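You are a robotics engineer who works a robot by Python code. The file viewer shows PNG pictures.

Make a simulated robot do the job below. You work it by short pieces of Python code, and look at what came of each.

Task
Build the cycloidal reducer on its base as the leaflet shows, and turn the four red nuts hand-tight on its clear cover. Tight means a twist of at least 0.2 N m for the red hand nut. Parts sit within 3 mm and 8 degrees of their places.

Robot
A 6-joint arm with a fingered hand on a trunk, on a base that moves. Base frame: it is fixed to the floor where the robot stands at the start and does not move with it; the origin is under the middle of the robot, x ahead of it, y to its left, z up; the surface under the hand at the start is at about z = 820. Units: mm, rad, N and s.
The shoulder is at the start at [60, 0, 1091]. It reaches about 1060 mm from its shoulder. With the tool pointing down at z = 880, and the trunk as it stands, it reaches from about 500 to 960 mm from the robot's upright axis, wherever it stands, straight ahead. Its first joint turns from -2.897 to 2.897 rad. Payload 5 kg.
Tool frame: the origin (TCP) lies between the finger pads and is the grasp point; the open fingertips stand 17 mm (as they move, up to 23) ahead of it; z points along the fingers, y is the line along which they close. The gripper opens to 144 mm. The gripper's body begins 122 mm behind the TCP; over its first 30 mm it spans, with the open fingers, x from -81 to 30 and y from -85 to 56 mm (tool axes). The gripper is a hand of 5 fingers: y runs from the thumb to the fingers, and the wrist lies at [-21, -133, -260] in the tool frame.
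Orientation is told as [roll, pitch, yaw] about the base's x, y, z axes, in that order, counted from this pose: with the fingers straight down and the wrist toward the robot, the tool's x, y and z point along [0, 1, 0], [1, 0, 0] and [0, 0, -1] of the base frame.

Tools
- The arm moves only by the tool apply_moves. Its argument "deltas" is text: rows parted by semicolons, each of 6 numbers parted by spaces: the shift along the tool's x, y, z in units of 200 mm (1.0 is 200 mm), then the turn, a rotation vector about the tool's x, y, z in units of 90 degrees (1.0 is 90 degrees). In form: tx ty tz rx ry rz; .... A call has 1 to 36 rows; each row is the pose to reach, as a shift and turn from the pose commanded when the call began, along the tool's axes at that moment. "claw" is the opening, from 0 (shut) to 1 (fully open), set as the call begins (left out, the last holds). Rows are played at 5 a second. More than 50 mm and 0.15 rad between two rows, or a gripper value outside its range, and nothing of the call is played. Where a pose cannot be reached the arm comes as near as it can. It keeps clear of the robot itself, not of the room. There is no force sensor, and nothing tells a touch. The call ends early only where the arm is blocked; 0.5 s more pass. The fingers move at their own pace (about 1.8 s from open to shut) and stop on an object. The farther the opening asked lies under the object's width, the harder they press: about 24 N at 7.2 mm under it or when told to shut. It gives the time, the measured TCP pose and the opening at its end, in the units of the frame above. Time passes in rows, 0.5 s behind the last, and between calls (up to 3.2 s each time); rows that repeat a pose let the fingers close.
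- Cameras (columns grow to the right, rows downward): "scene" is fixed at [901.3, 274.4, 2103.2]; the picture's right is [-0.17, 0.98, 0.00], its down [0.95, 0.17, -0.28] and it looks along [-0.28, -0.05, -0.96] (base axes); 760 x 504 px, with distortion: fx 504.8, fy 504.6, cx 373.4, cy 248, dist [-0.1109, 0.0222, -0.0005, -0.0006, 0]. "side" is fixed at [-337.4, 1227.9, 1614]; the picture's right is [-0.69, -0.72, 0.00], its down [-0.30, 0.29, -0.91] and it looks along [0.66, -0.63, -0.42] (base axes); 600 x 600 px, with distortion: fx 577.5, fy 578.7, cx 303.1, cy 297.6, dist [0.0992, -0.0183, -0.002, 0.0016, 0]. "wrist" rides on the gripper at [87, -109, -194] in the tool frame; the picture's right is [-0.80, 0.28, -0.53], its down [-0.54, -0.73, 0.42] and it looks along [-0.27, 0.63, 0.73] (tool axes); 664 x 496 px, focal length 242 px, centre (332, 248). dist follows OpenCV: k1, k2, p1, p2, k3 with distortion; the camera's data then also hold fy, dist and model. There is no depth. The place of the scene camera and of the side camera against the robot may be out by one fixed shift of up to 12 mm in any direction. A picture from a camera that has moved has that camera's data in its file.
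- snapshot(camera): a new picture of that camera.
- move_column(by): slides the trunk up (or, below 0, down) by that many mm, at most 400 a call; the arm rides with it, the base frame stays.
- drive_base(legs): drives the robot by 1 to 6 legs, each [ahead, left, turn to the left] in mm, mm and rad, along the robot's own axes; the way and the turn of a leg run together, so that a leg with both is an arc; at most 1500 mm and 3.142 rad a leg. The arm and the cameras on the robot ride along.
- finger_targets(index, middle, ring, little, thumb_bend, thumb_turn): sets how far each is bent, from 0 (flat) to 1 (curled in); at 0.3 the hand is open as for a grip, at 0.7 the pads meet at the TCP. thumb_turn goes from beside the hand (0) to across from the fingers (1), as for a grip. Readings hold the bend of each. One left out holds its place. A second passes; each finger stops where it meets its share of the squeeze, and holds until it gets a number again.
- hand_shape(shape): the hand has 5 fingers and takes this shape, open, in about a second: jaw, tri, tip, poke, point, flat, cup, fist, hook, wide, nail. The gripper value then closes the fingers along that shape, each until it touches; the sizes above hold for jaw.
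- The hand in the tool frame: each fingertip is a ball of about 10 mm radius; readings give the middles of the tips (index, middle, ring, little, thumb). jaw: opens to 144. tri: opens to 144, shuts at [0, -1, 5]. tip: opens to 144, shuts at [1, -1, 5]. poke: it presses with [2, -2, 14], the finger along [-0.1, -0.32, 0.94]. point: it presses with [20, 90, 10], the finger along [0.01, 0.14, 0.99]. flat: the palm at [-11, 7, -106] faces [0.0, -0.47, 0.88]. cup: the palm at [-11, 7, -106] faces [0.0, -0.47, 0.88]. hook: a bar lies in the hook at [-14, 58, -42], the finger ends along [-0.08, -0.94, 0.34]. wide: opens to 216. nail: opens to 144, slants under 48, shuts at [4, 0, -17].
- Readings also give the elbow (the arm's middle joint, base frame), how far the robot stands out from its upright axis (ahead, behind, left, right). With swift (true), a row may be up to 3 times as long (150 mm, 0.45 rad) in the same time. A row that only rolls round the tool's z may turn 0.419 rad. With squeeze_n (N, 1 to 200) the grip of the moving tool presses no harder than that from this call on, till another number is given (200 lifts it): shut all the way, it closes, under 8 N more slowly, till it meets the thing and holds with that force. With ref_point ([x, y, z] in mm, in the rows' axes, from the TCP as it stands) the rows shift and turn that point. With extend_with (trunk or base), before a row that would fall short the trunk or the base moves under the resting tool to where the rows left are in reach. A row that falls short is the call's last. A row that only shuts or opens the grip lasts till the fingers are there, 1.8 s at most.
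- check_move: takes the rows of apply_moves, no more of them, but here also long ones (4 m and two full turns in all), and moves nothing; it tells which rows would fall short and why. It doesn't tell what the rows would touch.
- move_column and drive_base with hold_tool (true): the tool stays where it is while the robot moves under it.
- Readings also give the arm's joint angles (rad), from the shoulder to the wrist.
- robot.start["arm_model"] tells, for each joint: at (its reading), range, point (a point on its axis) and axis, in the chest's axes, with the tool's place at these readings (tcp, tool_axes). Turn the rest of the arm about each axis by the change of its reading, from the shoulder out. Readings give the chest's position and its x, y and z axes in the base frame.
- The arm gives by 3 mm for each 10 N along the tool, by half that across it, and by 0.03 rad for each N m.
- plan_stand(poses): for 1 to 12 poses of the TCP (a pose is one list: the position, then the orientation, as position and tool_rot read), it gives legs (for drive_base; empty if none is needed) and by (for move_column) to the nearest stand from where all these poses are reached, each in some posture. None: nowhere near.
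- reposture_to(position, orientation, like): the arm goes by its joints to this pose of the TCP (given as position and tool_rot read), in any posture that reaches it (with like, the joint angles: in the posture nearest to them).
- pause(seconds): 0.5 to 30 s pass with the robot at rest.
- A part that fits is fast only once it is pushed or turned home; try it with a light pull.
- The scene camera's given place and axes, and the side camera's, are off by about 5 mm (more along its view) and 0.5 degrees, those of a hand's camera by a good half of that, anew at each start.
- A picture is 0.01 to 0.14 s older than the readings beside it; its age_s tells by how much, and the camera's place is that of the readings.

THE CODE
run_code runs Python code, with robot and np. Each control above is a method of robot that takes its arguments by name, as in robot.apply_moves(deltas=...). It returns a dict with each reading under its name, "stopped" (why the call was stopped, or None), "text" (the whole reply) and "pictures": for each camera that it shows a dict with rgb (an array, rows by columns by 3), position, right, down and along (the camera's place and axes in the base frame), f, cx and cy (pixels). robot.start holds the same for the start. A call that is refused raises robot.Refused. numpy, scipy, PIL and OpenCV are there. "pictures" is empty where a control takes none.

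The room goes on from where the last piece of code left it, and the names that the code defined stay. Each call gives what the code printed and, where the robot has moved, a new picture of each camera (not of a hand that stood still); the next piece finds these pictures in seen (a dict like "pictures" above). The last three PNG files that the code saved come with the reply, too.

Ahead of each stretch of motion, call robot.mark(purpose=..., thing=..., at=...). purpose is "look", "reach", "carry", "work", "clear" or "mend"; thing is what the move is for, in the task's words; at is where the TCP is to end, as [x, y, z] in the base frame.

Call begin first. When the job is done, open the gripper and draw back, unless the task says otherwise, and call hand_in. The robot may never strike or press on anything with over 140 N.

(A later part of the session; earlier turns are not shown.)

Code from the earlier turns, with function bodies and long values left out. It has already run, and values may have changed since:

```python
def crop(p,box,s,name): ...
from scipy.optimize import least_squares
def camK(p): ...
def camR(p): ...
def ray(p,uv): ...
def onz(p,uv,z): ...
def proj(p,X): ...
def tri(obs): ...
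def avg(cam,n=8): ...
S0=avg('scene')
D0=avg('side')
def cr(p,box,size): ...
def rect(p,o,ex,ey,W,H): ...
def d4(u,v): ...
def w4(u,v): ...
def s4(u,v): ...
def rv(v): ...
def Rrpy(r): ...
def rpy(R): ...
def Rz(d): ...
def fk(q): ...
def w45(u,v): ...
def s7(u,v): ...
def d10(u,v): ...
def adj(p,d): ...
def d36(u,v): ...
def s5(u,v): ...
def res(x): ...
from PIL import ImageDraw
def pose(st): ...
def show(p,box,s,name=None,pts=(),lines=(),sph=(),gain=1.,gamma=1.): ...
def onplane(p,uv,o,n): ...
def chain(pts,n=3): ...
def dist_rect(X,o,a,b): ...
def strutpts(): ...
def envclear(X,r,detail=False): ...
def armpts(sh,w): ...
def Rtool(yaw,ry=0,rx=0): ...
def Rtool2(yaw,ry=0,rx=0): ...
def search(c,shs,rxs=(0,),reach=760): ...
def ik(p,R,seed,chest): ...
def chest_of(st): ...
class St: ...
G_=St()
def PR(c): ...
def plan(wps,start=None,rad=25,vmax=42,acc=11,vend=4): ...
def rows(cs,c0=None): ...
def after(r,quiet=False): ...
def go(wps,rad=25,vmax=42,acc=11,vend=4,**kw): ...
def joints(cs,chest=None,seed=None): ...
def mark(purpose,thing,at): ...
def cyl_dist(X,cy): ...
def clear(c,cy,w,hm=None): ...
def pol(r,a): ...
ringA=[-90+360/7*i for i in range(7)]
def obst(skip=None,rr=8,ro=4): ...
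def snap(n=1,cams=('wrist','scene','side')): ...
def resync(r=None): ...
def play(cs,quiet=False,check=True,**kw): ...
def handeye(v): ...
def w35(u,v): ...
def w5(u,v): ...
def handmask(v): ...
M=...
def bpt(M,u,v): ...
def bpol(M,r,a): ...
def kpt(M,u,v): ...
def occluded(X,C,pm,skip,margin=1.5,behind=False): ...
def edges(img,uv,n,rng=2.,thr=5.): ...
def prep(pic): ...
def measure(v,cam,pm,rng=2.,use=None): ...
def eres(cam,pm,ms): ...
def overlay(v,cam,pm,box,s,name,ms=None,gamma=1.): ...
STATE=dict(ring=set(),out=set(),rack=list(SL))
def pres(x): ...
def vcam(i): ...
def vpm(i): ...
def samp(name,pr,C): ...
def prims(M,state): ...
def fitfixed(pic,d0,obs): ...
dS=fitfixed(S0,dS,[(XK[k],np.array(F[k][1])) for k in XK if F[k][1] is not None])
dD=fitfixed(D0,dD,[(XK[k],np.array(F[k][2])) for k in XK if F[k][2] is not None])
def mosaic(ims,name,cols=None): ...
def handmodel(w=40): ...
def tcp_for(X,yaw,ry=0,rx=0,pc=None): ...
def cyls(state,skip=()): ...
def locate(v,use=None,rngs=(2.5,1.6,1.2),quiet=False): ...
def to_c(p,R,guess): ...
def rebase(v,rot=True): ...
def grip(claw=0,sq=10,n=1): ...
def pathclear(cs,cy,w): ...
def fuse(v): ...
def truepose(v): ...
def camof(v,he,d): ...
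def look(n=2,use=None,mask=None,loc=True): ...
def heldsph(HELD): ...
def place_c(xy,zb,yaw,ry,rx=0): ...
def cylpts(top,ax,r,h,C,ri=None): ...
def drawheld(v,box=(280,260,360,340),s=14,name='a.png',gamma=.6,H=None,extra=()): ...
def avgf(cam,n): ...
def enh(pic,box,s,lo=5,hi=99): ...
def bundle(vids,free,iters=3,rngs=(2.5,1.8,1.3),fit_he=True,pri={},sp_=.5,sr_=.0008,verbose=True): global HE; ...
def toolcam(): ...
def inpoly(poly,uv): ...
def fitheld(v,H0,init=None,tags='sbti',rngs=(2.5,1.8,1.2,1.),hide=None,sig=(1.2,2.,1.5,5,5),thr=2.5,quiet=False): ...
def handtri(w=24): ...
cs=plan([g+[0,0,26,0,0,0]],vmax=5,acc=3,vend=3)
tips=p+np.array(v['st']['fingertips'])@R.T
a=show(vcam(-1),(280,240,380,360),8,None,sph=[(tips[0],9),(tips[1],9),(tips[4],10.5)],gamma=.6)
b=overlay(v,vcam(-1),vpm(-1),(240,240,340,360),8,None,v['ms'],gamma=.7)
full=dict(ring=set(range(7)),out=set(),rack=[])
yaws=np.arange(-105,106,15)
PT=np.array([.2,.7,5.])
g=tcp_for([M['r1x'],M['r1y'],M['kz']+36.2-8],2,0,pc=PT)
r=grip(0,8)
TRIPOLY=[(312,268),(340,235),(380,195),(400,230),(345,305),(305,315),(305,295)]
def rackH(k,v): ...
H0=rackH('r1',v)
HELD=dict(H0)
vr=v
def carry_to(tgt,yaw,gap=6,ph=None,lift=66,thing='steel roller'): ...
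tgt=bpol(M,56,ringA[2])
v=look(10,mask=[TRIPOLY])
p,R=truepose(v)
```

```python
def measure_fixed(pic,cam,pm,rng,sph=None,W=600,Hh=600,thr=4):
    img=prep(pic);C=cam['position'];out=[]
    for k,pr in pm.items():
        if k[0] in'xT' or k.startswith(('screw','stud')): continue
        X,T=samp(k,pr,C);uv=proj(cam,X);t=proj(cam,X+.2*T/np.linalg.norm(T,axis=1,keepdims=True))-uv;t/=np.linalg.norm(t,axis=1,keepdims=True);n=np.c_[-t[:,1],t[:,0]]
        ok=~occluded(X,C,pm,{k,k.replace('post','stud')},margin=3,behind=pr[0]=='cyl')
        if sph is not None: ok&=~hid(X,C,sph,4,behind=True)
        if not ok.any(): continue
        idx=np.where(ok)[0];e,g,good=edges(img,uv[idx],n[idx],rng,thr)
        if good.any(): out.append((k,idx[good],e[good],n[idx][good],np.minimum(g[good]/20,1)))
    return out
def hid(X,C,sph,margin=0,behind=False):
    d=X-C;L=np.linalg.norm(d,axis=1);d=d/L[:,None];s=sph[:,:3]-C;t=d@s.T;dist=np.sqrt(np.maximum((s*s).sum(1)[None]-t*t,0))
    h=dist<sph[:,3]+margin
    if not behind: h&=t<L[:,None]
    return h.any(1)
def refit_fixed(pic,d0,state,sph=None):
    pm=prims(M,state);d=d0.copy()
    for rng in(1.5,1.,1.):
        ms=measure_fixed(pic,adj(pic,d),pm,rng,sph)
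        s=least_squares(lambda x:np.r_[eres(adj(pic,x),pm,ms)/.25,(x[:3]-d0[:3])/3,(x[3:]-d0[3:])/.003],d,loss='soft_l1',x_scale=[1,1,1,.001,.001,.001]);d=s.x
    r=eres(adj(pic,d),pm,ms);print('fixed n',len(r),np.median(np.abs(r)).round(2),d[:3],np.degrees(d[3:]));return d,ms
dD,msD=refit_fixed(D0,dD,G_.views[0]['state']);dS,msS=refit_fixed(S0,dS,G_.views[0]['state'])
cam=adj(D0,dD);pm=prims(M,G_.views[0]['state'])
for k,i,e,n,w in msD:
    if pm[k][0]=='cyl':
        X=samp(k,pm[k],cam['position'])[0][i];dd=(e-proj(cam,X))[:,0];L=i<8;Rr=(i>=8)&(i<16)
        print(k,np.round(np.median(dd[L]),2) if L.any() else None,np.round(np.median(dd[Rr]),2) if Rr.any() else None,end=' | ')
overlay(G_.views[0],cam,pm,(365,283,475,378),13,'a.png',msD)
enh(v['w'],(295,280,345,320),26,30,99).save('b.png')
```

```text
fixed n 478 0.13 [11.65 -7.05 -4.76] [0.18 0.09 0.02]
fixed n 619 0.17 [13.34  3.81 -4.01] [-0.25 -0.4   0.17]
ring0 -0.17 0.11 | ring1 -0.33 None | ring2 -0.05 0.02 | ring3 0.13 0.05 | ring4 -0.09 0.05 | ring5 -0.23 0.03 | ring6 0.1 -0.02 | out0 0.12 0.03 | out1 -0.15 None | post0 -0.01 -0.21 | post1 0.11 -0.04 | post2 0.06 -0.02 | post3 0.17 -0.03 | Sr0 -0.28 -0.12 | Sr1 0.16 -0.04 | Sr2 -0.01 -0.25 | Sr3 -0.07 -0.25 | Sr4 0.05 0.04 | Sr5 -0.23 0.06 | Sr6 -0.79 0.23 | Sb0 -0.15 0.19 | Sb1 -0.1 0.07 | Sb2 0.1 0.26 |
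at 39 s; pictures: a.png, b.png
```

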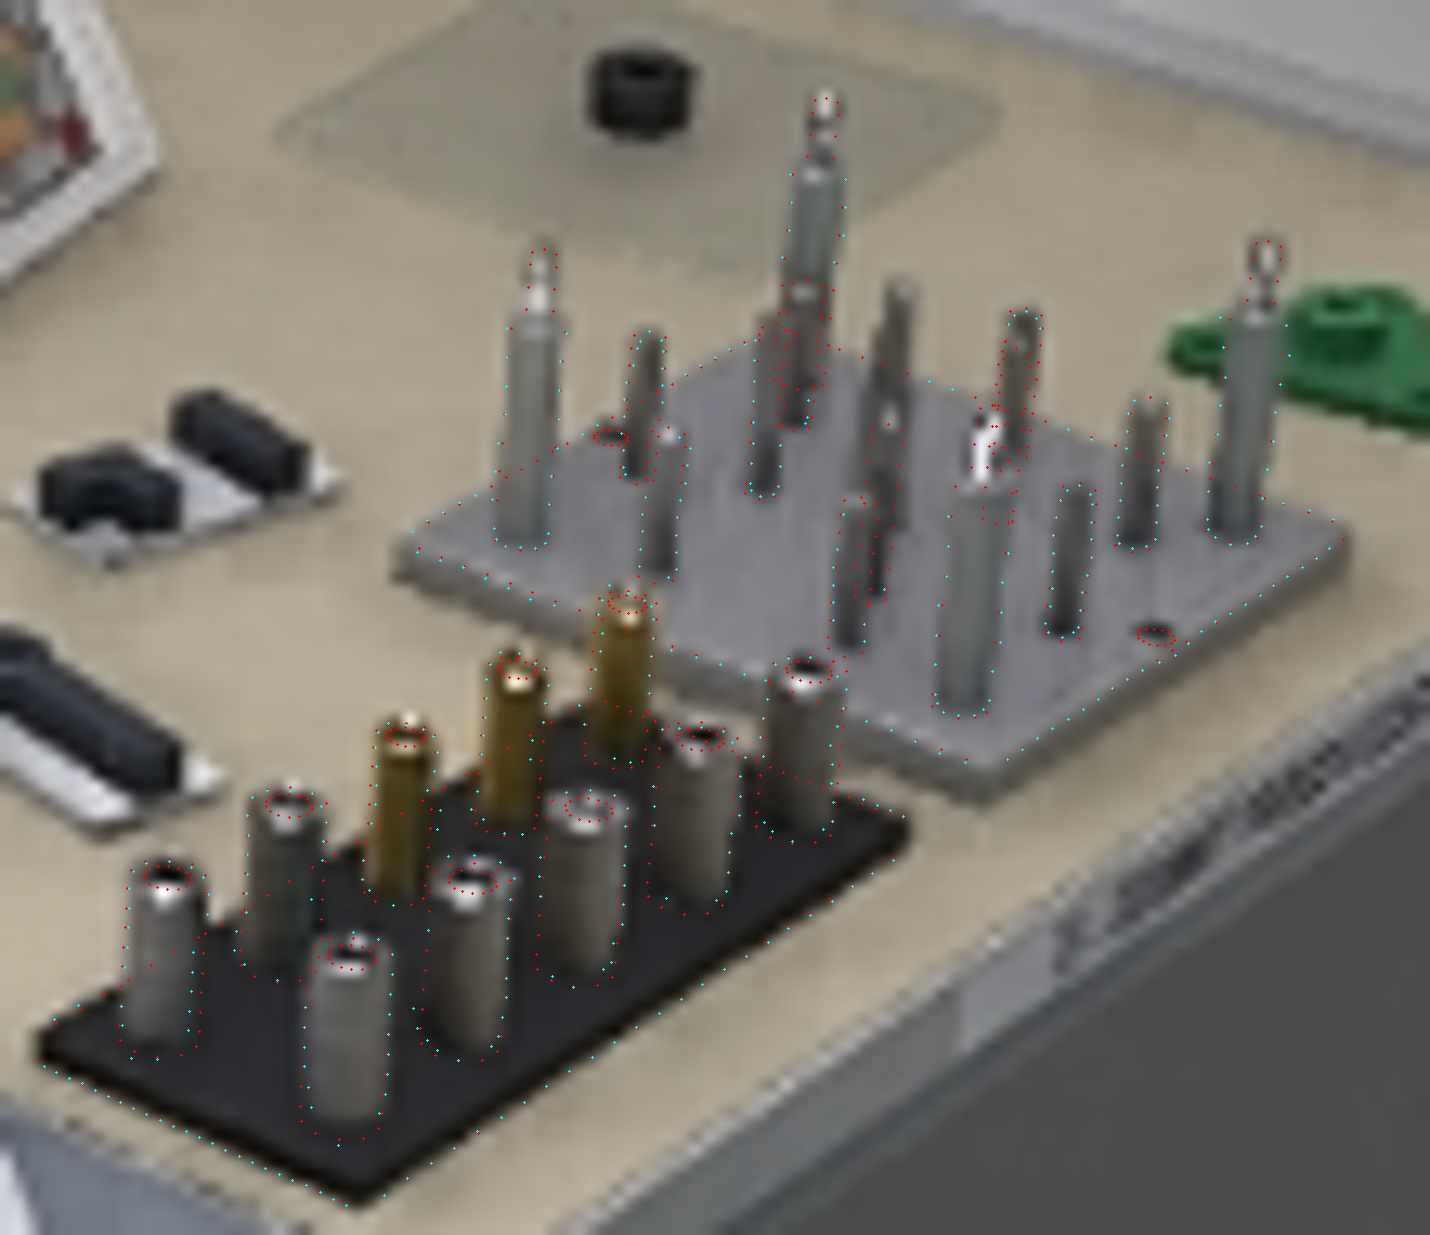

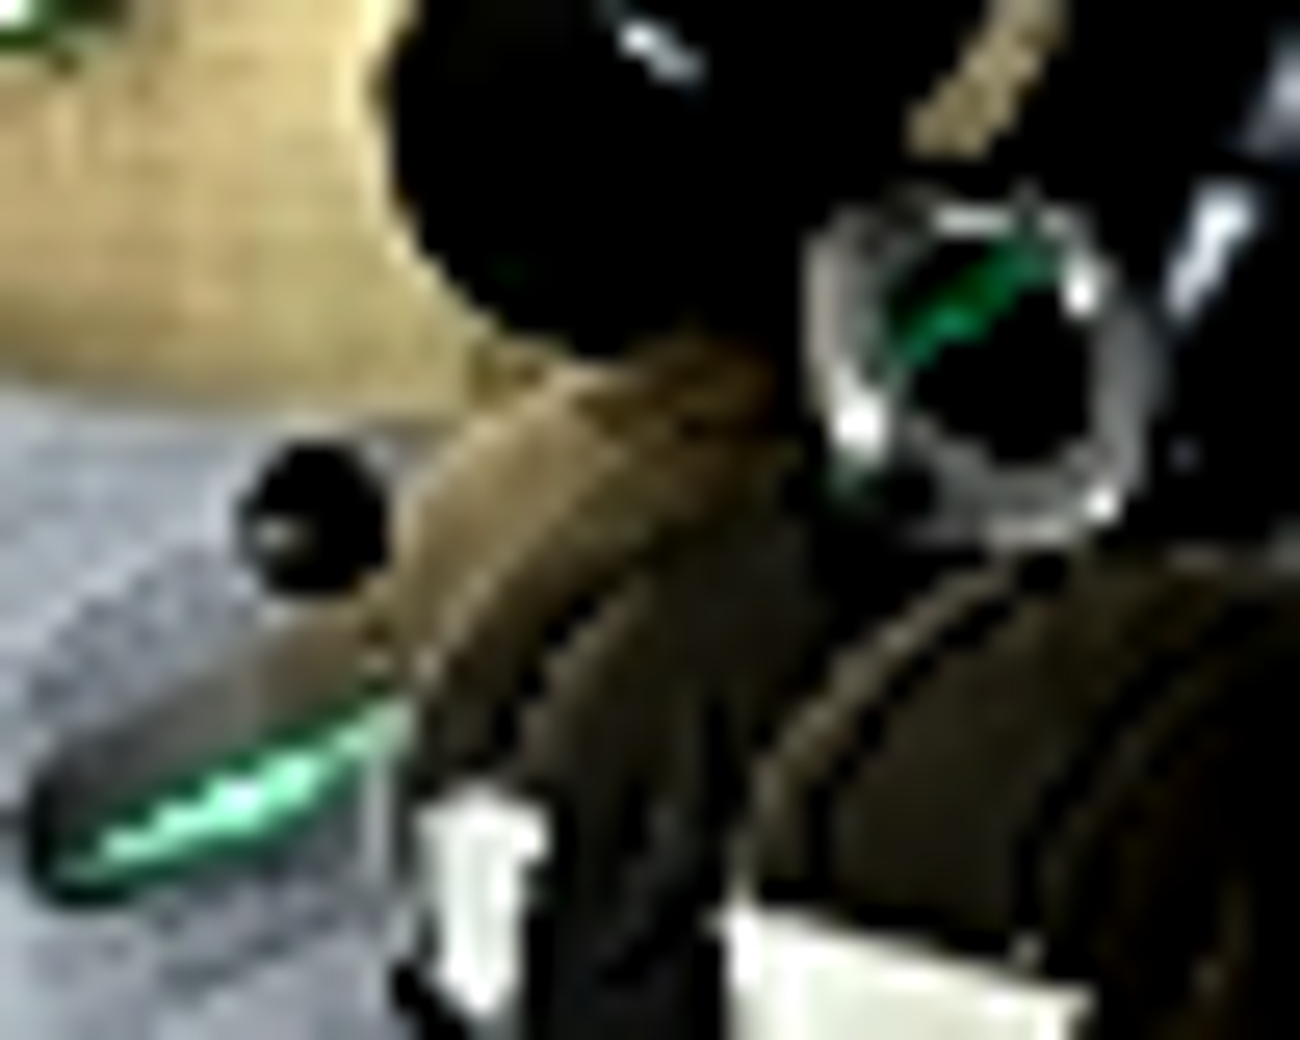

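```python
THUMB=np.array([(308,345),(309.5,308),(310.5,305),(314,301),(319,298.7),(324,298.3),(327,300.2),(333,300.6),(338,300.4),(348,301),(350,345)])
def handsph(v,hm):
    p,R=truepose(v);return np.c_[p+hm[:,:3]@R.T,hm[:,3]]
def fitheld2(v,H0,init=None,tags='sbti',rngs=(2.,1.5,1.2,1.),hide=None,sig=(.8,1.2,.7,4,3),hm=None,name='a.png',side=True,wbox=(298,278,346,318),thr=2.):
    camw=toolcam();p,R=truepose(v);cd=adj(v['d'],dD);hide=[THUMB] if hide is None else hide
    camd=dict(cd);camd['position']=(cd['position']-p)@R;camd['right'],camd['down'],camd['along']=camR(cd)@R
    hm=handtri(8) if hm is None else hm;pm=prims(M,v['state'])
    ax0=H0['ax'];e1=np.cross([0,1.,0],ax0);e1/=np.linalg.norm(e1);e2=np.cross(ax0,e1);g0=H0['top']+ax0*7
    def mk(x):
        ax=ax0+e1*np.radians(x[3])+e2*np.radians(x[4]);ax/=np.linalg.norm(ax)
        return g0+x[0]*e1+x[1]*e2+x[2]*ax0-ax*7,ax
    P_=lambda x,cam:cylpts(*mk(x),H0['r']-.15,H0['h'],cam['position'],H0['ri'])
    x=np.zeros(5) if init is None else np.array(init,float)
    for rng in rngs:
        OBS=[]
        for cam,pic,isw in((camw,v['w'],1),(camd,v['d'],0))[:2 if side else 1]:
            X,T,tag=P_(x,cam);uv=proj(cam,X);t=proj(cam,X+.2*T)-uv;t/=np.linalg.norm(t,axis=1,keepdims=True);n=np.c_[-t[:,1],t[:,0]]
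            if isw:
                ok=np.isin(tag,list(tags))
                for pl in hide: ok&=~inpoly(pl,uv)
            else:
                ok=np.isin(tag,['s','b'])&~hid(X,cam['position'],hm,2.5,behind=True)&~occluded(p+X@R.T,cd['position'],pm,(),margin=2,behind=True)
            e,g,good=edges(prep(pic),uv,n,rng if isw else min(rng,1.2),thr);ok&=good;OBS.append((cam,ok,e[ok],n[ok],np.minimum(g/8,1)[ok]*(1 if isw else .9),tag))
        def f(x):
            r=np.concatenate([((proj(cam,P_(x,cam)[0][ok])-e)*n).sum(1)*w/.3 for cam,ok,e,n,w,_ in OBS])
            return np.r_[np.sign(r)*np.sqrt(.6*1.44*np.log1p((r/1.2)**2)),x/np.array(sig)]
        s=least_squares(f,x);x=s.x
    top,ax=mk(x);cov=np.linalg.inv(s.jac.T@s.jac);Jb=np.array([(sum(a*b for a,b in zip(mk(x+1e-3*np.eye(5)[j]),(1,H0['h'])))-top-ax*H0['h'])/1e-3 for j in range(5)]).T
    print('held x',x,'n',[{t:int((o[5][o[1]]==t).sum()) for t in 'sbti'} for o in OBS],'grasp pt',top+7*ax,'ax',np.degrees(ax[:2]),'bottom',top+ax*H0['h'],'sd',np.sqrt(np.diag(Jb@cov@Jb.T)))
    H=dict(H0);H.update(top=top,ax=ax)
    if name:
        ims=[]
        for (cam,ok,e,n,w,tag),pic in zip(OBS,(v['w'],v['d'])):
            uv=proj(cam,P_(x,cam)[0]);c0=uv.mean(0).round().astype(int)
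            box=wbox if pic is v['w'] else (c0[0]-15,c0[1]-10,c0[0]+15,c0[1]+15);sc=800/(box[2]-box[0])
            im=show(pic,box,sc,gamma=.65 if pic is v['w'] else .9);d=ImageDraw.Draw(im)
            for U,col in((uv,(255,255,0)),(e,(0,255,0))):
                for u in (U+.5-box[:2])*sc: d.ellipse([u[0]-1.5,u[1]-1.5,u[0]+1.5,u[1]+1.5],fill=col)
            ims.append(im)
        mosaic(ims,name)
    return H
def offs(v,H,tgt,zt):
    p,R=truepose(v);o=p+R@(H['top']+H['ax']*H['h'])-np.r_[tgt,zt];print('bottom-pin',o,'lean deg',np.degrees((R@H['ax'])[:2]));return o
H1=fitheld2(v,HELD);offs(v,H1,tgt,M['bz']+M['ringh'])
H2=fitheld2(v,HELD,side=False,name=None);offs(v,H2,tgt,M['bz']+M['ringh'])
H3=fitheld2(v,HELD,tags='sbt',name=None);offs(v,H3,tgt,M['bz']+M['ringh'])
H4=fitheld2(vr,HELD,side=False,name='b.png');offs(v,H4,tgt,M['bz']+M['ringh'])
```

```text
held x [-0.27  0.1  -0.54 -1.35  1.29] n [{'s': 13, 'b': 6, 't': 10, 'i': 13}, {'s': 9, 'b': 6, 't': 0, 'i': 0}] grasp pt [-0.36  2.05  3.09] ax [-1.42  1.6 ] bottom [-1.09  2.86 32.27] sd [0.36 0.59 0.59]
bottom-pin [ 0.71 -1.77  6.42] lean deg [ 0.75 -1.92]
held x [-0.33  0.25 -0.21 -0.63 -0.02] n [{'s': 13, 'b': 6, 't': 10, 'i': 14}] grasp pt [-0.42  2.2   3.42] ax [-0.7   0.29] bottom [-0.78  2.34 32.61] sd [0.36 0.61 0.61]
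bottom-pin [ 0.34 -1.29  6.08] lean deg [-0.19 -0.77]
held x [-0.32 -0.38 -0.35 -0.62  1.22] n [{'s': 14, 'b': 6, 't': 10, 'i': 0}, {'s': 9, 'b': 6, 't': 0, 'i': 0}] grasp pt [-0.41  1.56  3.28] ax [-0.69  1.54] bottom [-0.77  2.35 32.47] sd [0.36 0.61 0.6 ]
bottom-pin [ 0.35 -1.28  6.23] lean deg [ 0.97 -1.22]
held x [-0.62  0.39 -0.16 -1.26 -1.53] n [{'s': 14, 'b': 5, 't': 9, 'i': 11}] grasp pt [-0.71  2.34  3.46] ax [-1.34 -1.22] bottom [-1.39  1.71 32.65] sd [0.31 0.56 0.61]
bottom-pin [-0.47 -1.62  6.05] lean deg [-1.83 -0.79]
at 39 s; pictures: a.png, b.png
```

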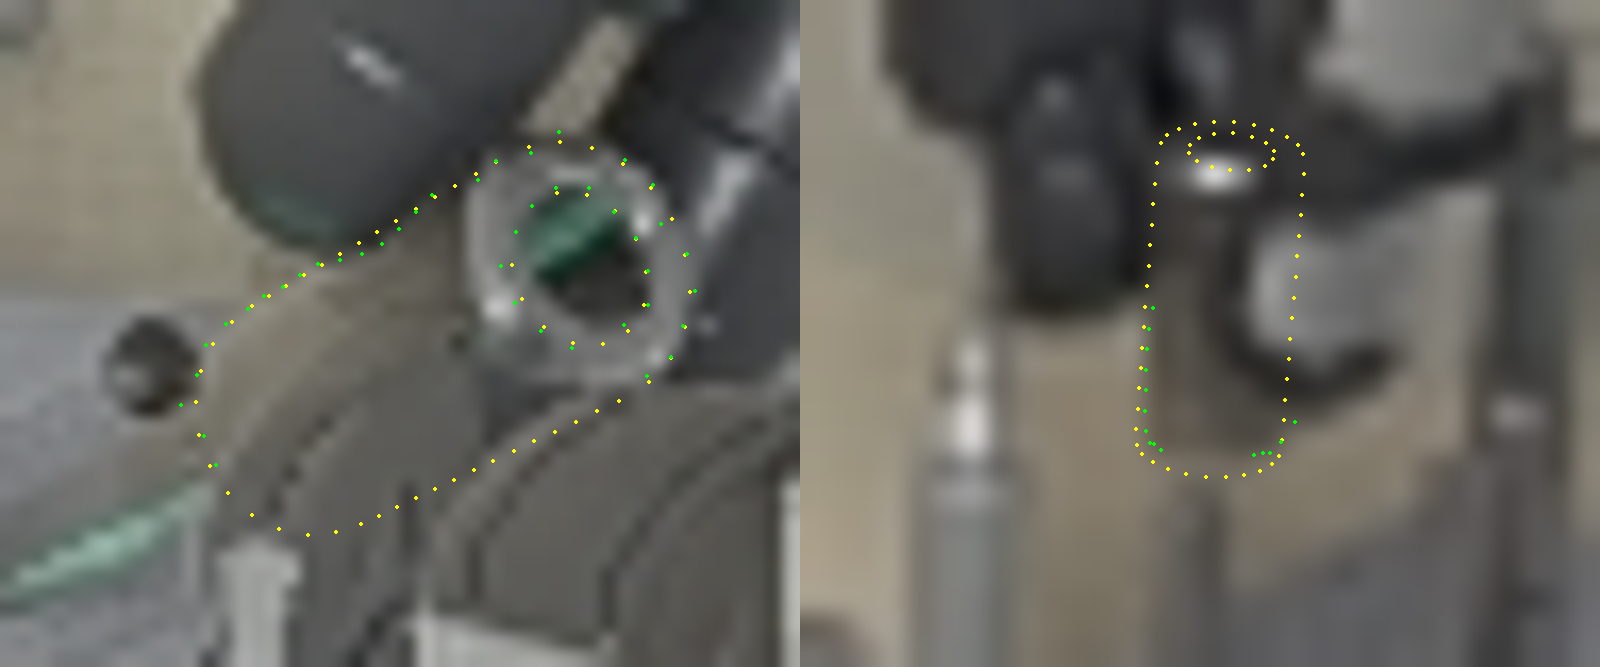

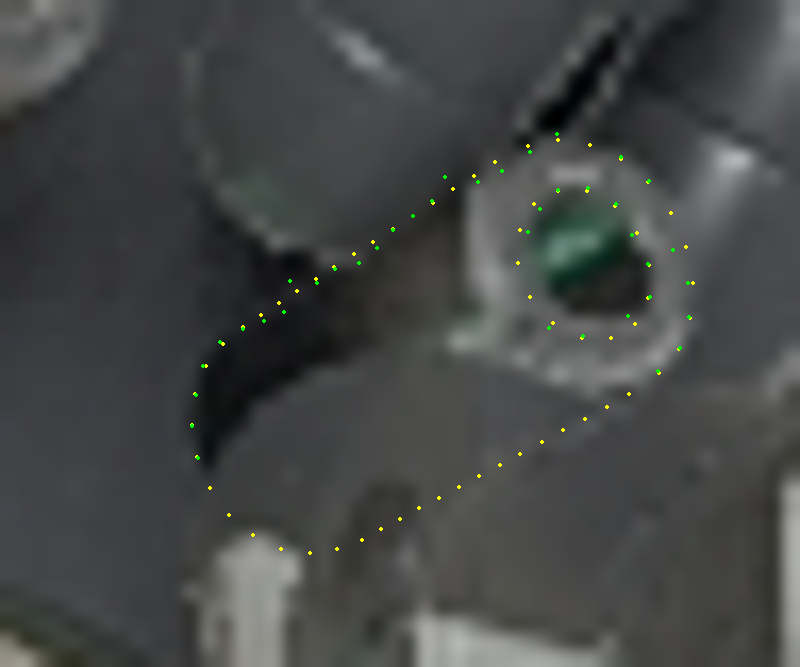

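```python
HELD=H1;rebase(v,rot=False);vh=v
c=G_.c.copy();c[:2]-=[.25,-1.65]
play([c+[0,0,z,0,0,0] for z in(-1.5,-3.5,-5,-6.2,-7.4,-8.8,-10.5)])
print(G_.st['fingertips'])
v=look(8,mask=[TRIPOLY]);p,R=truepose(v);print('true-cmd',p-G_.c[:3])
offs(v,HELD,tgt,M['bz']+M['ringh'])
H1=fitheld2(v,HELD);offs(v,H1,tgt,M['bz']+M['ringh'])
```

```text
true-cmd [ 0.48 -0.59 -0.13  0.07 -0.08  0.18]
t 40.6 v 10 cmd [559.54 -69.03 891.98 -22.     0.     0.  ] err [-1.64  1.13 -0.08] [ 0.06  0.16 -0.  ] w 6.6 stop None q [0.077, 0.239, 0.0, 1.702, -0.511, 0.703, 0.342] chest [-148.0, -0.3, 930.3]
[[11.8, 11.2, 6.9], [-12.2, 13.1, 5.1], [-35.8, -6.1, -92.7], [-53.0, -6.9, -100.1], [1.5, -14.0, 3.3]]
locate n 428 med 0.19 dp [ 0.57 -0.68  0.02] [ 0.01 -0.02  0.05]
true-cmd [-0.07 -0.09  0.39]
bottom-pin [ 0.43 -0.24 -3.68] lean deg [ 0.82 -1.97]
held x [-0.18  0.17  0.01  0.39 -0.74] n [{'s': 13, 'b': 6, 't': 11, 'i': 14}, {'s': 9, 'b': 4, 't': 0, 'i': 0}] grasp pt [-0.55  2.22  3.1 ] ax [-1.03  0.86] bottom [-1.07  2.66 32.29] sd [0.35 0.58 0.6 ]
bottom-pin [ 0.25 -0.15 -3.7 ] lean deg [ 0.28 -1.33]
at 41 s; pictures: scene, wrist, side, a.png
```

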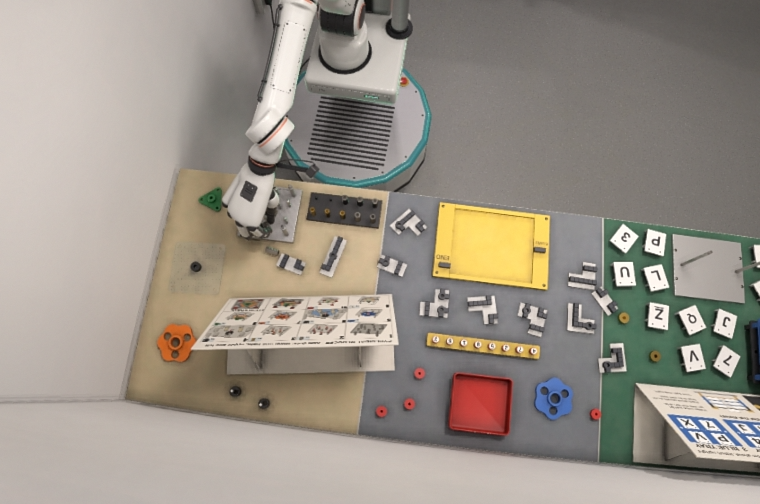

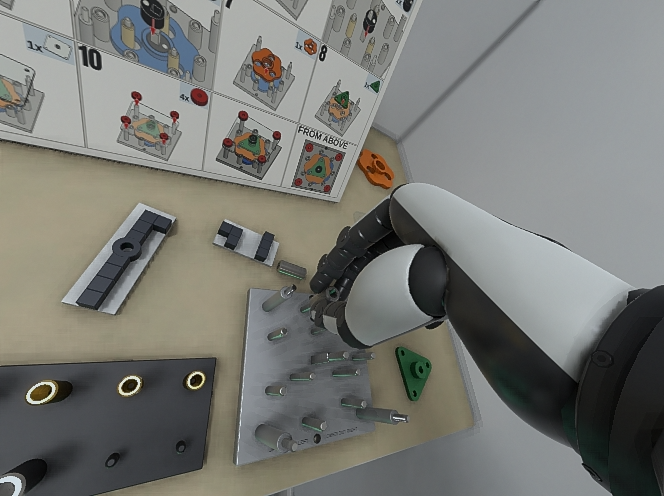

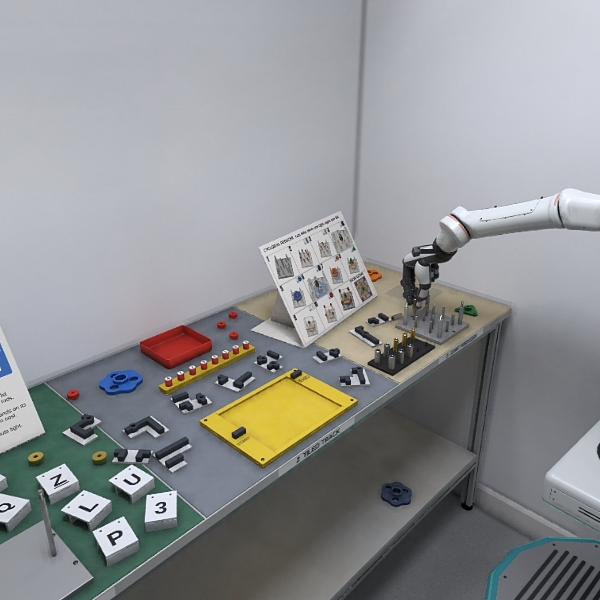

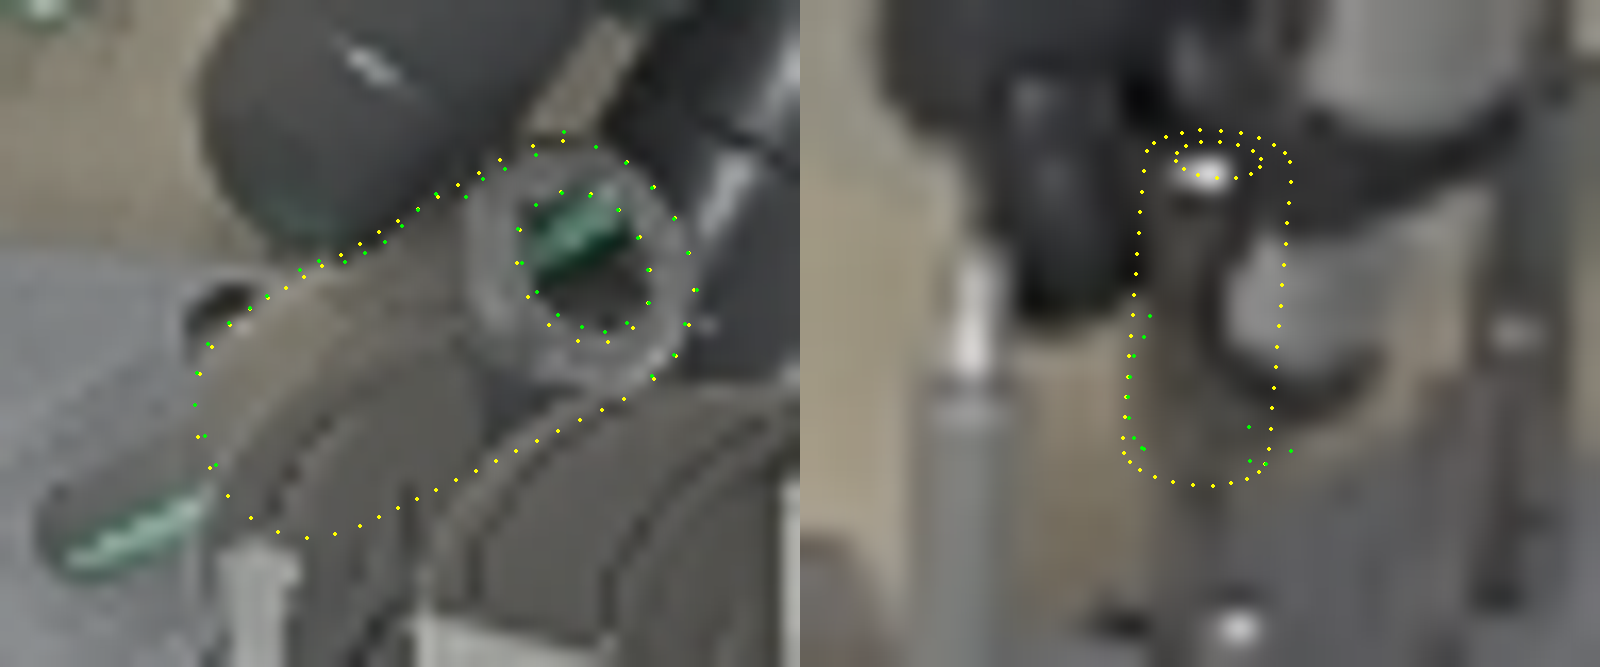

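```python
HELD=H1;rebase(v,rot=False);c=G_.c.copy()
e=c+[-.1,-.45,-30,0,0,0];print(clear(e,cyls(STATE,['ring2']),0,handtri(18)))
play(plan([e],vmax=7,acc=3,vend=2.5));print(G_.st['fingertips'])
v=look(4,mask=[TRIPOLY]);p,R=truepose(v);print('true-cmd',p-G_.c[:3])
offs(v,HELD,tgt,M['bz'])
H1=fitheld2(v,HELD);offs(v,H1,tgt,M['bz'])
```

```text
true-cmd [-0.07 -0.09  0.39  0.08 -0.1   0.1 ]
8.98226827281307
t 42.1 v 11 cmd [559.37 -69.57 862.37 -22.     0.     0.  ] err [-0.77  0.67 -0.07] [-0.14  0.12  0.06] w 5.9 stop None q [0.077, 0.265, 0.0, 1.744, -0.525, 0.628, 0.403] chest [-148.0, -0.3, 930.3]
[[12.1, 11.4, 6.1], [-12.2, 13.1, 5.1], [-35.8, -6.1, -92.7], [-52.6, -8.1, -99.5], [1.4, -14.8, 3.8]]
locate n 408 med 0.18 dp [-0.09  0.04  0.17] [-0.01  0.01  0.04]
true-cmd [ 0.28  0.41 -0.1 ]
bottom-pin [ 0.4  -0.2   1.37] lean deg [ 0.23 -1.35]
held x [-0.46 -0.2   0.25  0.97  1.08] n [{'s': 14, 'b': 6, 't': 10, 'i': 14}, {'s': 6, 'b': 0, 't': 0, 'i': 0}] grasp pt [-1.01  2.02  3.34] ax [-0.07  1.93] bottom [-1.05  3.01 32.53] sd [0.3  0.46 0.61]
bottom-pin [ 0.73 -0.3   1.13] lean deg [ 1.58 -0.85]
at 42 s; pictures: scene, wrist, side, a.png
```

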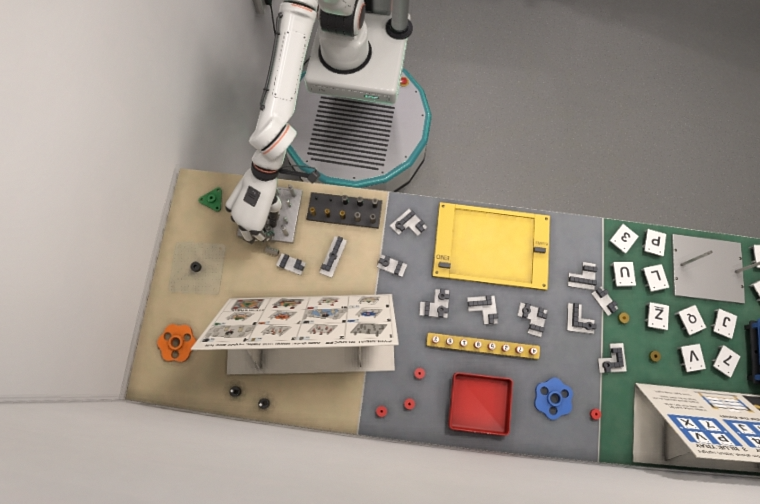

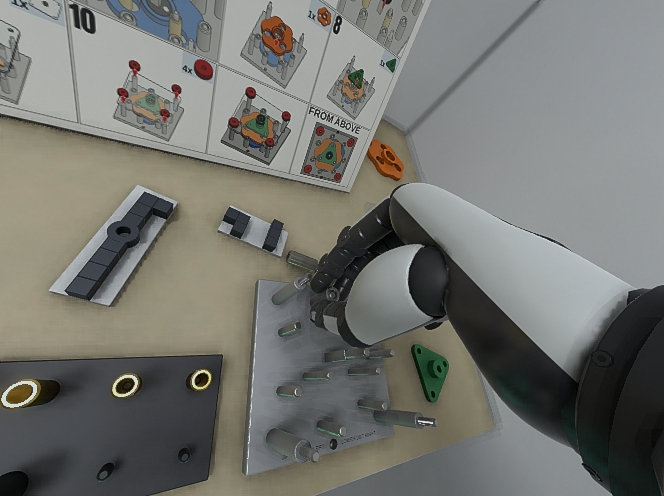

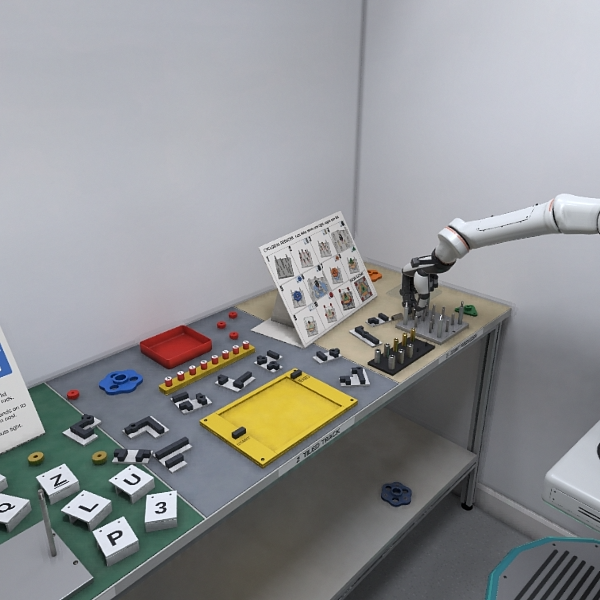

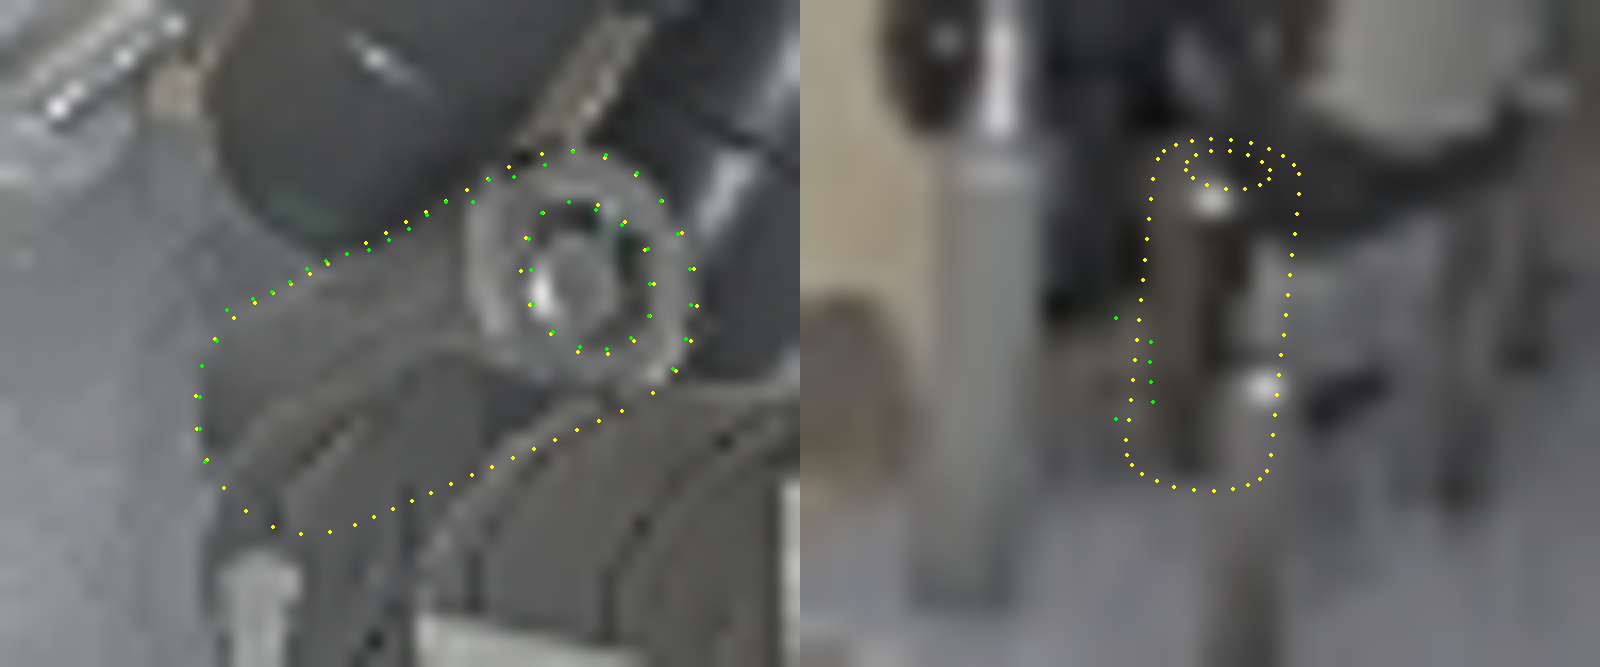

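```python
STATE['ring'].add(2);rebase(v,rot=False)
PT=np.array([-.4,1.9,5.])
yaws=np.arange(-100,111,5);hm=handtri(19)
def best(i,kind='ring',zbs=(0,8,16,22),state=None,hm=hm,grasp=28):
    xy=bpol(M,56,ringA[i]) if kind=='ring' else bpol(M,30,120*i);cy=cyls(state or STATE,[kind+str(i),kind+'S'+str(i)])
    for zb in zbs:
        cl=np.array([clear(tcp_for([*xy,M['bz']+grasp+zb],y,0,pc=PT),cy,0,hm) for y in yaws])
        pk=[j for j in range(len(yaws)) if cl[j]>1 and cl[j]>=cl[max(j-2,0):j+3].max()]
        print(kind,i,'zb',zb,[(int(yaws[j]),round(float(cl[j]),1)) for j in pk])
for i in(0,1,3,4,5,6): best(i)
def goto_pick(k,yaw=2,w=20,thing='steel roller',release=True,depth=8):
    g=tcp_for([M[k+'x'],M[k+'y'],M['kz']+36.2-depth],yaw,0,pc=PT);c=G_.c.copy();hm=handtri(w);cy=cyls(STATE)
    for L in range(int(max(c[2]+14,885)),945,3):
        cs=plan([np.r_[c[:2],L,c[3:]],np.r_[g[:2],max(min(L,915),g[2]+40),g[3:]],g],rad=[16,16],vmax=38,acc=9,vend=3)
        dense=np.vstack([np.linspace(a,b,4,endpoint=False) for a,b in zip(cs[:-1],cs[1:])]);cl=np.array([clear(q,cy,0,hm) for q in dense])
        mid=(np.hypot(*(dense[:,:2]-c[:2]).T)>1)&(np.hypot(*(dense[:,:2]-g[:2]).T)>1)
        if cl[mid].min()>7: break
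    print('L',L,len(cs),np.round(cl[::4]))
    if release:
        n=sum(np.hypot(*(q[:2]-c[:2]))<6 for q in cs)
        mark('clear',thing,cs[n-1]);mark('reach',thing,g)
        cs=[c]+cs
    else: mark('reach',thing,g)
    play(cs,claw=w/144);return g
g=goto_pick('r2')
v=look(2,mask=[TRIPOLY]);p,R=truepose(v);print('true-g',p-g[:3],G_.st['fingertips'])
show(v['d'],(385,280,475,360),12,'a.png',gamma=.8)
```

```text
true-cmd [ 0.28  0.41 -0.1   0.1  -0.13  0.14]
ring 0 zb 0 [(-100, 6.2), (-10, 6.4), (65, 2.5)]
ring 0 zb 8 [(-100, 6.2), (-15, 8.7), (35, 5.6), (55, 6.3)]
ring 0 zb 16 [(-100, 7.7), (-10, 9.3), (45, 9.9), (110, 3.7)]
ring 0 zb 22 [(-100, 10.5), (-15, 11.1), (15, 7.5), (45, 11.4), (110, 6.0)]
ring 1 zb 0 [(45, 5.9), (60, 5.5)]
ring 1 zb 8 [(45, 8.6)]
ring 1 zb 16 [(45, 10.2)]
ring 1 zb 22 [(50, 11.2)]
ring 3 zb 0 [(-70, 5.4), (110, 2.1)]
ring 3 zb 8 [(-100, 2.4), (-70, 8.8), (110, 9.0)]
ring 3 zb 16 [(-100, 5.7), (-70, 9.3), (105, 12.2)]
ring 3 zb 22 [(-100, 8.3), (-75, 10.3), (110, 13.7)]
ring 4 zb 0 [(50, 7.4)]
ring 4 zb 8 [(55, 10.4)]
ring 4 zb 16 [(-65, 1.7), (55, 10.9)]
ring 4 zb 22 [(-65, 4.1), (55, 11.7)]
ring 5 zb 0 [(-35, 6.2), (25, 1.9)]
ring 5 zb 8 [(-40, 8.9), (25, 6.0)]
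ring 5 zb 16 [(-40, 10.8), (30, 8.9), (90, 2.8)]
ring 5 zb 22 [(-35, 12.3), (-5, 10.0), (30, 11.0), (90, 4.7)]
ring 6 zb 0 [(-40, 1.6), (110, 1.1)]
ring 6 zb 8 [(-40, 1.6), (110, 1.1)]
ring 6 zb 16 [(-40, 1.6), (15, 2.5), (110, 1.1)]
ring 6 zb 22 [(-35, 3.3), (10, 3.5), (110, 1.1)]
L 924 17 [ 4. 10. 25. 27. 24. 10. 13. 32. 43. 41. 41. 41. 35. 20.  7.  4.]
t 46.9 v 12 cmd [440.46 109.   857.43   2.     0.     0.  ] err [-1.66 -0.3   0.87] [-0.12  0.17 -0.22] w 18.7 stop None q [-0.206, -0.03, 0.0, 2.114, -0.386, 0.504, 0.248] chest [-148.4, 0.1, 930.3]
locate n 286 med 0.13 dp [-0.23  0.08 -0.81] [ 0.04 -0.01  0.03]
true-g [-1.35 -0.18 -0.3 ] [[12.1, 19.5, 5.7], [-12.1, 19.5, 4.8], [-34.7, -10.3, -79.4], [-52.4, -12.1, -87.8], [-0.9, -22.1, 6.1]]
at 47 s; pictures: scene, wrist, side, a.png
```

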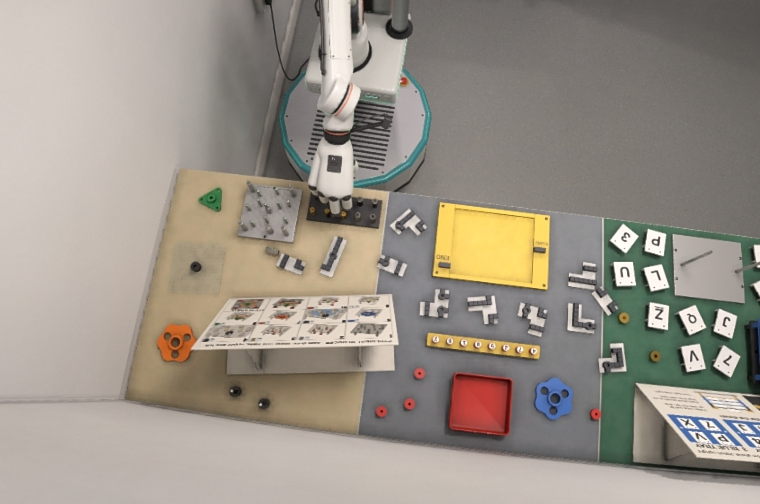

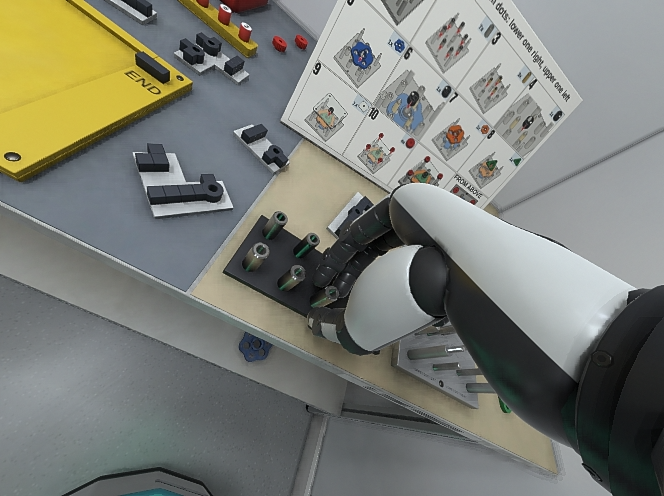

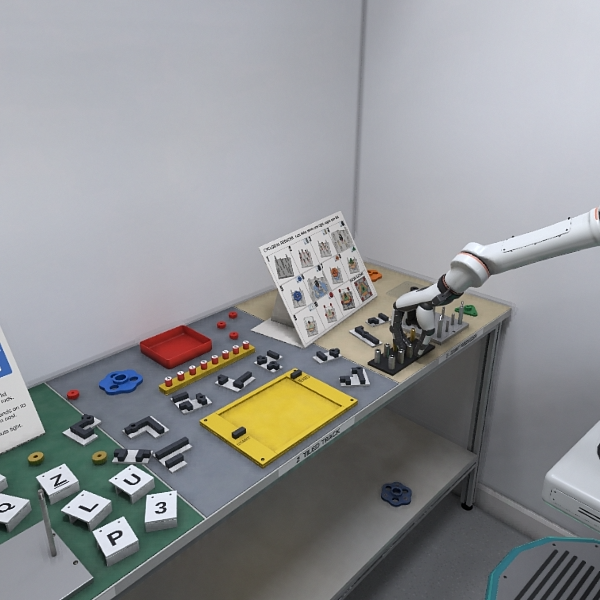

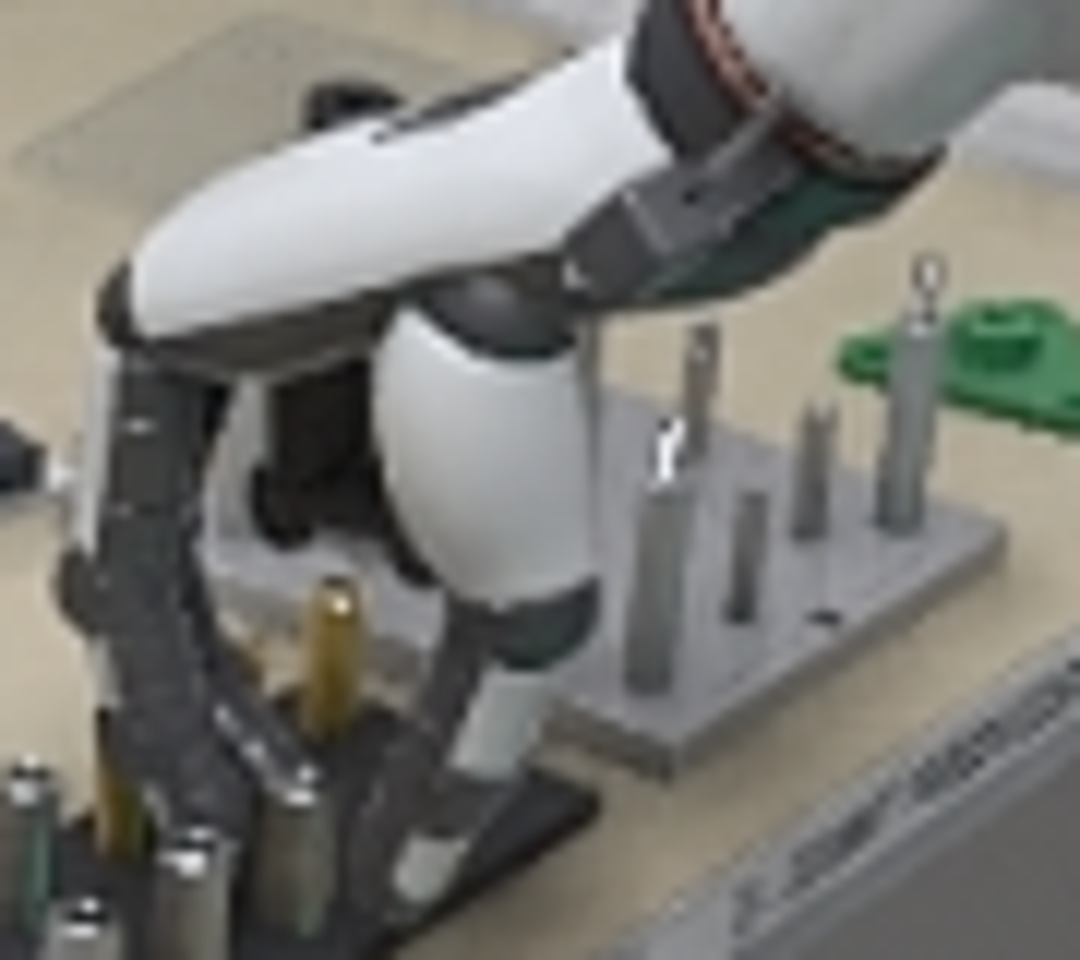

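```python
def pick_and_hover(k,tgt,yaw,ph=None,thing='steel roller',sq=8,gap=5):
    global HELD,vr
    grip(0,sq);vr=look(6,mask=[TRIPOLY]);rebase(vr,rot=False)
    H0=rackH(k,vr);print('rack pos in tool',H0['top']+7*H0['ax'])
    HELD=fitheld2(vr,H0,side=False,name='b.png',init=[0,0,0,0,0],sig=(1,1.5,.5,3,3))
    STATE['rack'].remove(k)
    hv=carry_to(tgt,yaw,gap=gap,ph=ph,thing=thing);print(G_.st['fingertips'])
    v=look(10,mask=[TRIPOLY]);p,R=truepose(v);print('true-cmd',p-G_.c[:3])
    zt=M['bz']+(M['ringh'] if ph is None else ph)
    offs(v,HELD,tgt,zt)
    H1=fitheld2(v,HELD,sig=(.8,1.2,.5,4,3));offs(v,H1,tgt,zt)
    H2=fitheld2(v,HELD,sig=(.8,1.2,.5,4,3),side=False,name=None);offs(v,H2,tgt,zt)
    return v,H1,H2
tgt=bpol(M,56,ringA[0]);v,H1,H2=pick_and_hover('r2',tgt,-10)
```

```text
t 48.2 v 13 cmd [440.46 109.   857.43   2.     0.     0.  ] err [-1.76 -0.4   1.07] [-0.12  0.17 -0.22] w 6.9 stop None q [-0.206, -0.03, 0.0, 2.114, -0.386, 0.504, 0.25] chest [-148.4, 0.1, 930.3]
[11.0, 13.3, 4.9] [1.1, -13.5, 3.7]
locate n 293 med 0.14 dp [-0.19  0.02 -0.71] [ 0.03 -0.01  0.05]
true-cmd [-1.43 -0.23 -0.08 -0.26 -0.07  0.16]
rack pos in tool [-0.2   3.35  3.91]
held x [-0.3   0.01 -0.03 -1.17  1.43] n [{'s': 10, 'b': 6, 't': 11, 'i': 13}] grasp pt [-0.5   3.36  3.88] ax [-1.1   1.58] bottom [-1.06  4.16 33.07] sd [0.27 0.48 0.48]
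lift 78 18 [13. 16. 26. 36. 45. 49. 45. 43. 36. 21. 26. 10. 16. 29. 31. 19.  8.]
t 52.1 v 14 cmd [ 506.15 -140.3   901.84  -10.      0.      0.  ] err [ 0.35 -0.5  -0.24] [-0.01 -0.06  0.26] w 6.8 stop None q [0.293, 0.129, 0.0, 1.815, -0.026, 0.648, -0.38] chest [-148.2, -0.5, 930.3]
[[11.8, 12.1, 5.0], [-13.5, 14.8, 4.8], [-36.0, -6.0, -93.0], [-51.8, -7.0, -100.3], [0.3, -13.4, 4.4]]
locate n 499 med 0.14 dp [0.03 0.13 0.54] [0.02 0.01 0.01]
true-cmd [0.56 0.07 0.68]
bottom-pin [0.57 0.14 5.67] lean deg [ 1.38 -1.27]
held x [-0.61 -0.   -0.14  0.58 -2.01] n [{'s': 13, 'b': 6, 't': 9, 'i': 14}, {'s': 10, 'b': 5, 't': 0, 'i': 0}] grasp pt [-1.11  3.35  3.73] ax [-0.51 -0.43] bottom [-1.38  3.13 32.93] sd [0.26 0.41 0.45]
bottom-pin [-0.5   0.    5.82] lean deg [-0.5  -0.35]
held x [-0.68  0.11  0.04  0.65 -2.01] n [{'s': 13, 'b': 6, 't': 9, 'i': 14}] grasp pt [-1.18  3.47  3.91] ax [-0.44 -0.42] bottom [-1.41  3.25 33.11] sd [0.26 0.44 0.46]
bottom-pin [-0.39 -0.05  5.63] lean deg [-0.49 -0.28]
at 52 s; pictures: scene, wrist, side, b.png, a.png
```

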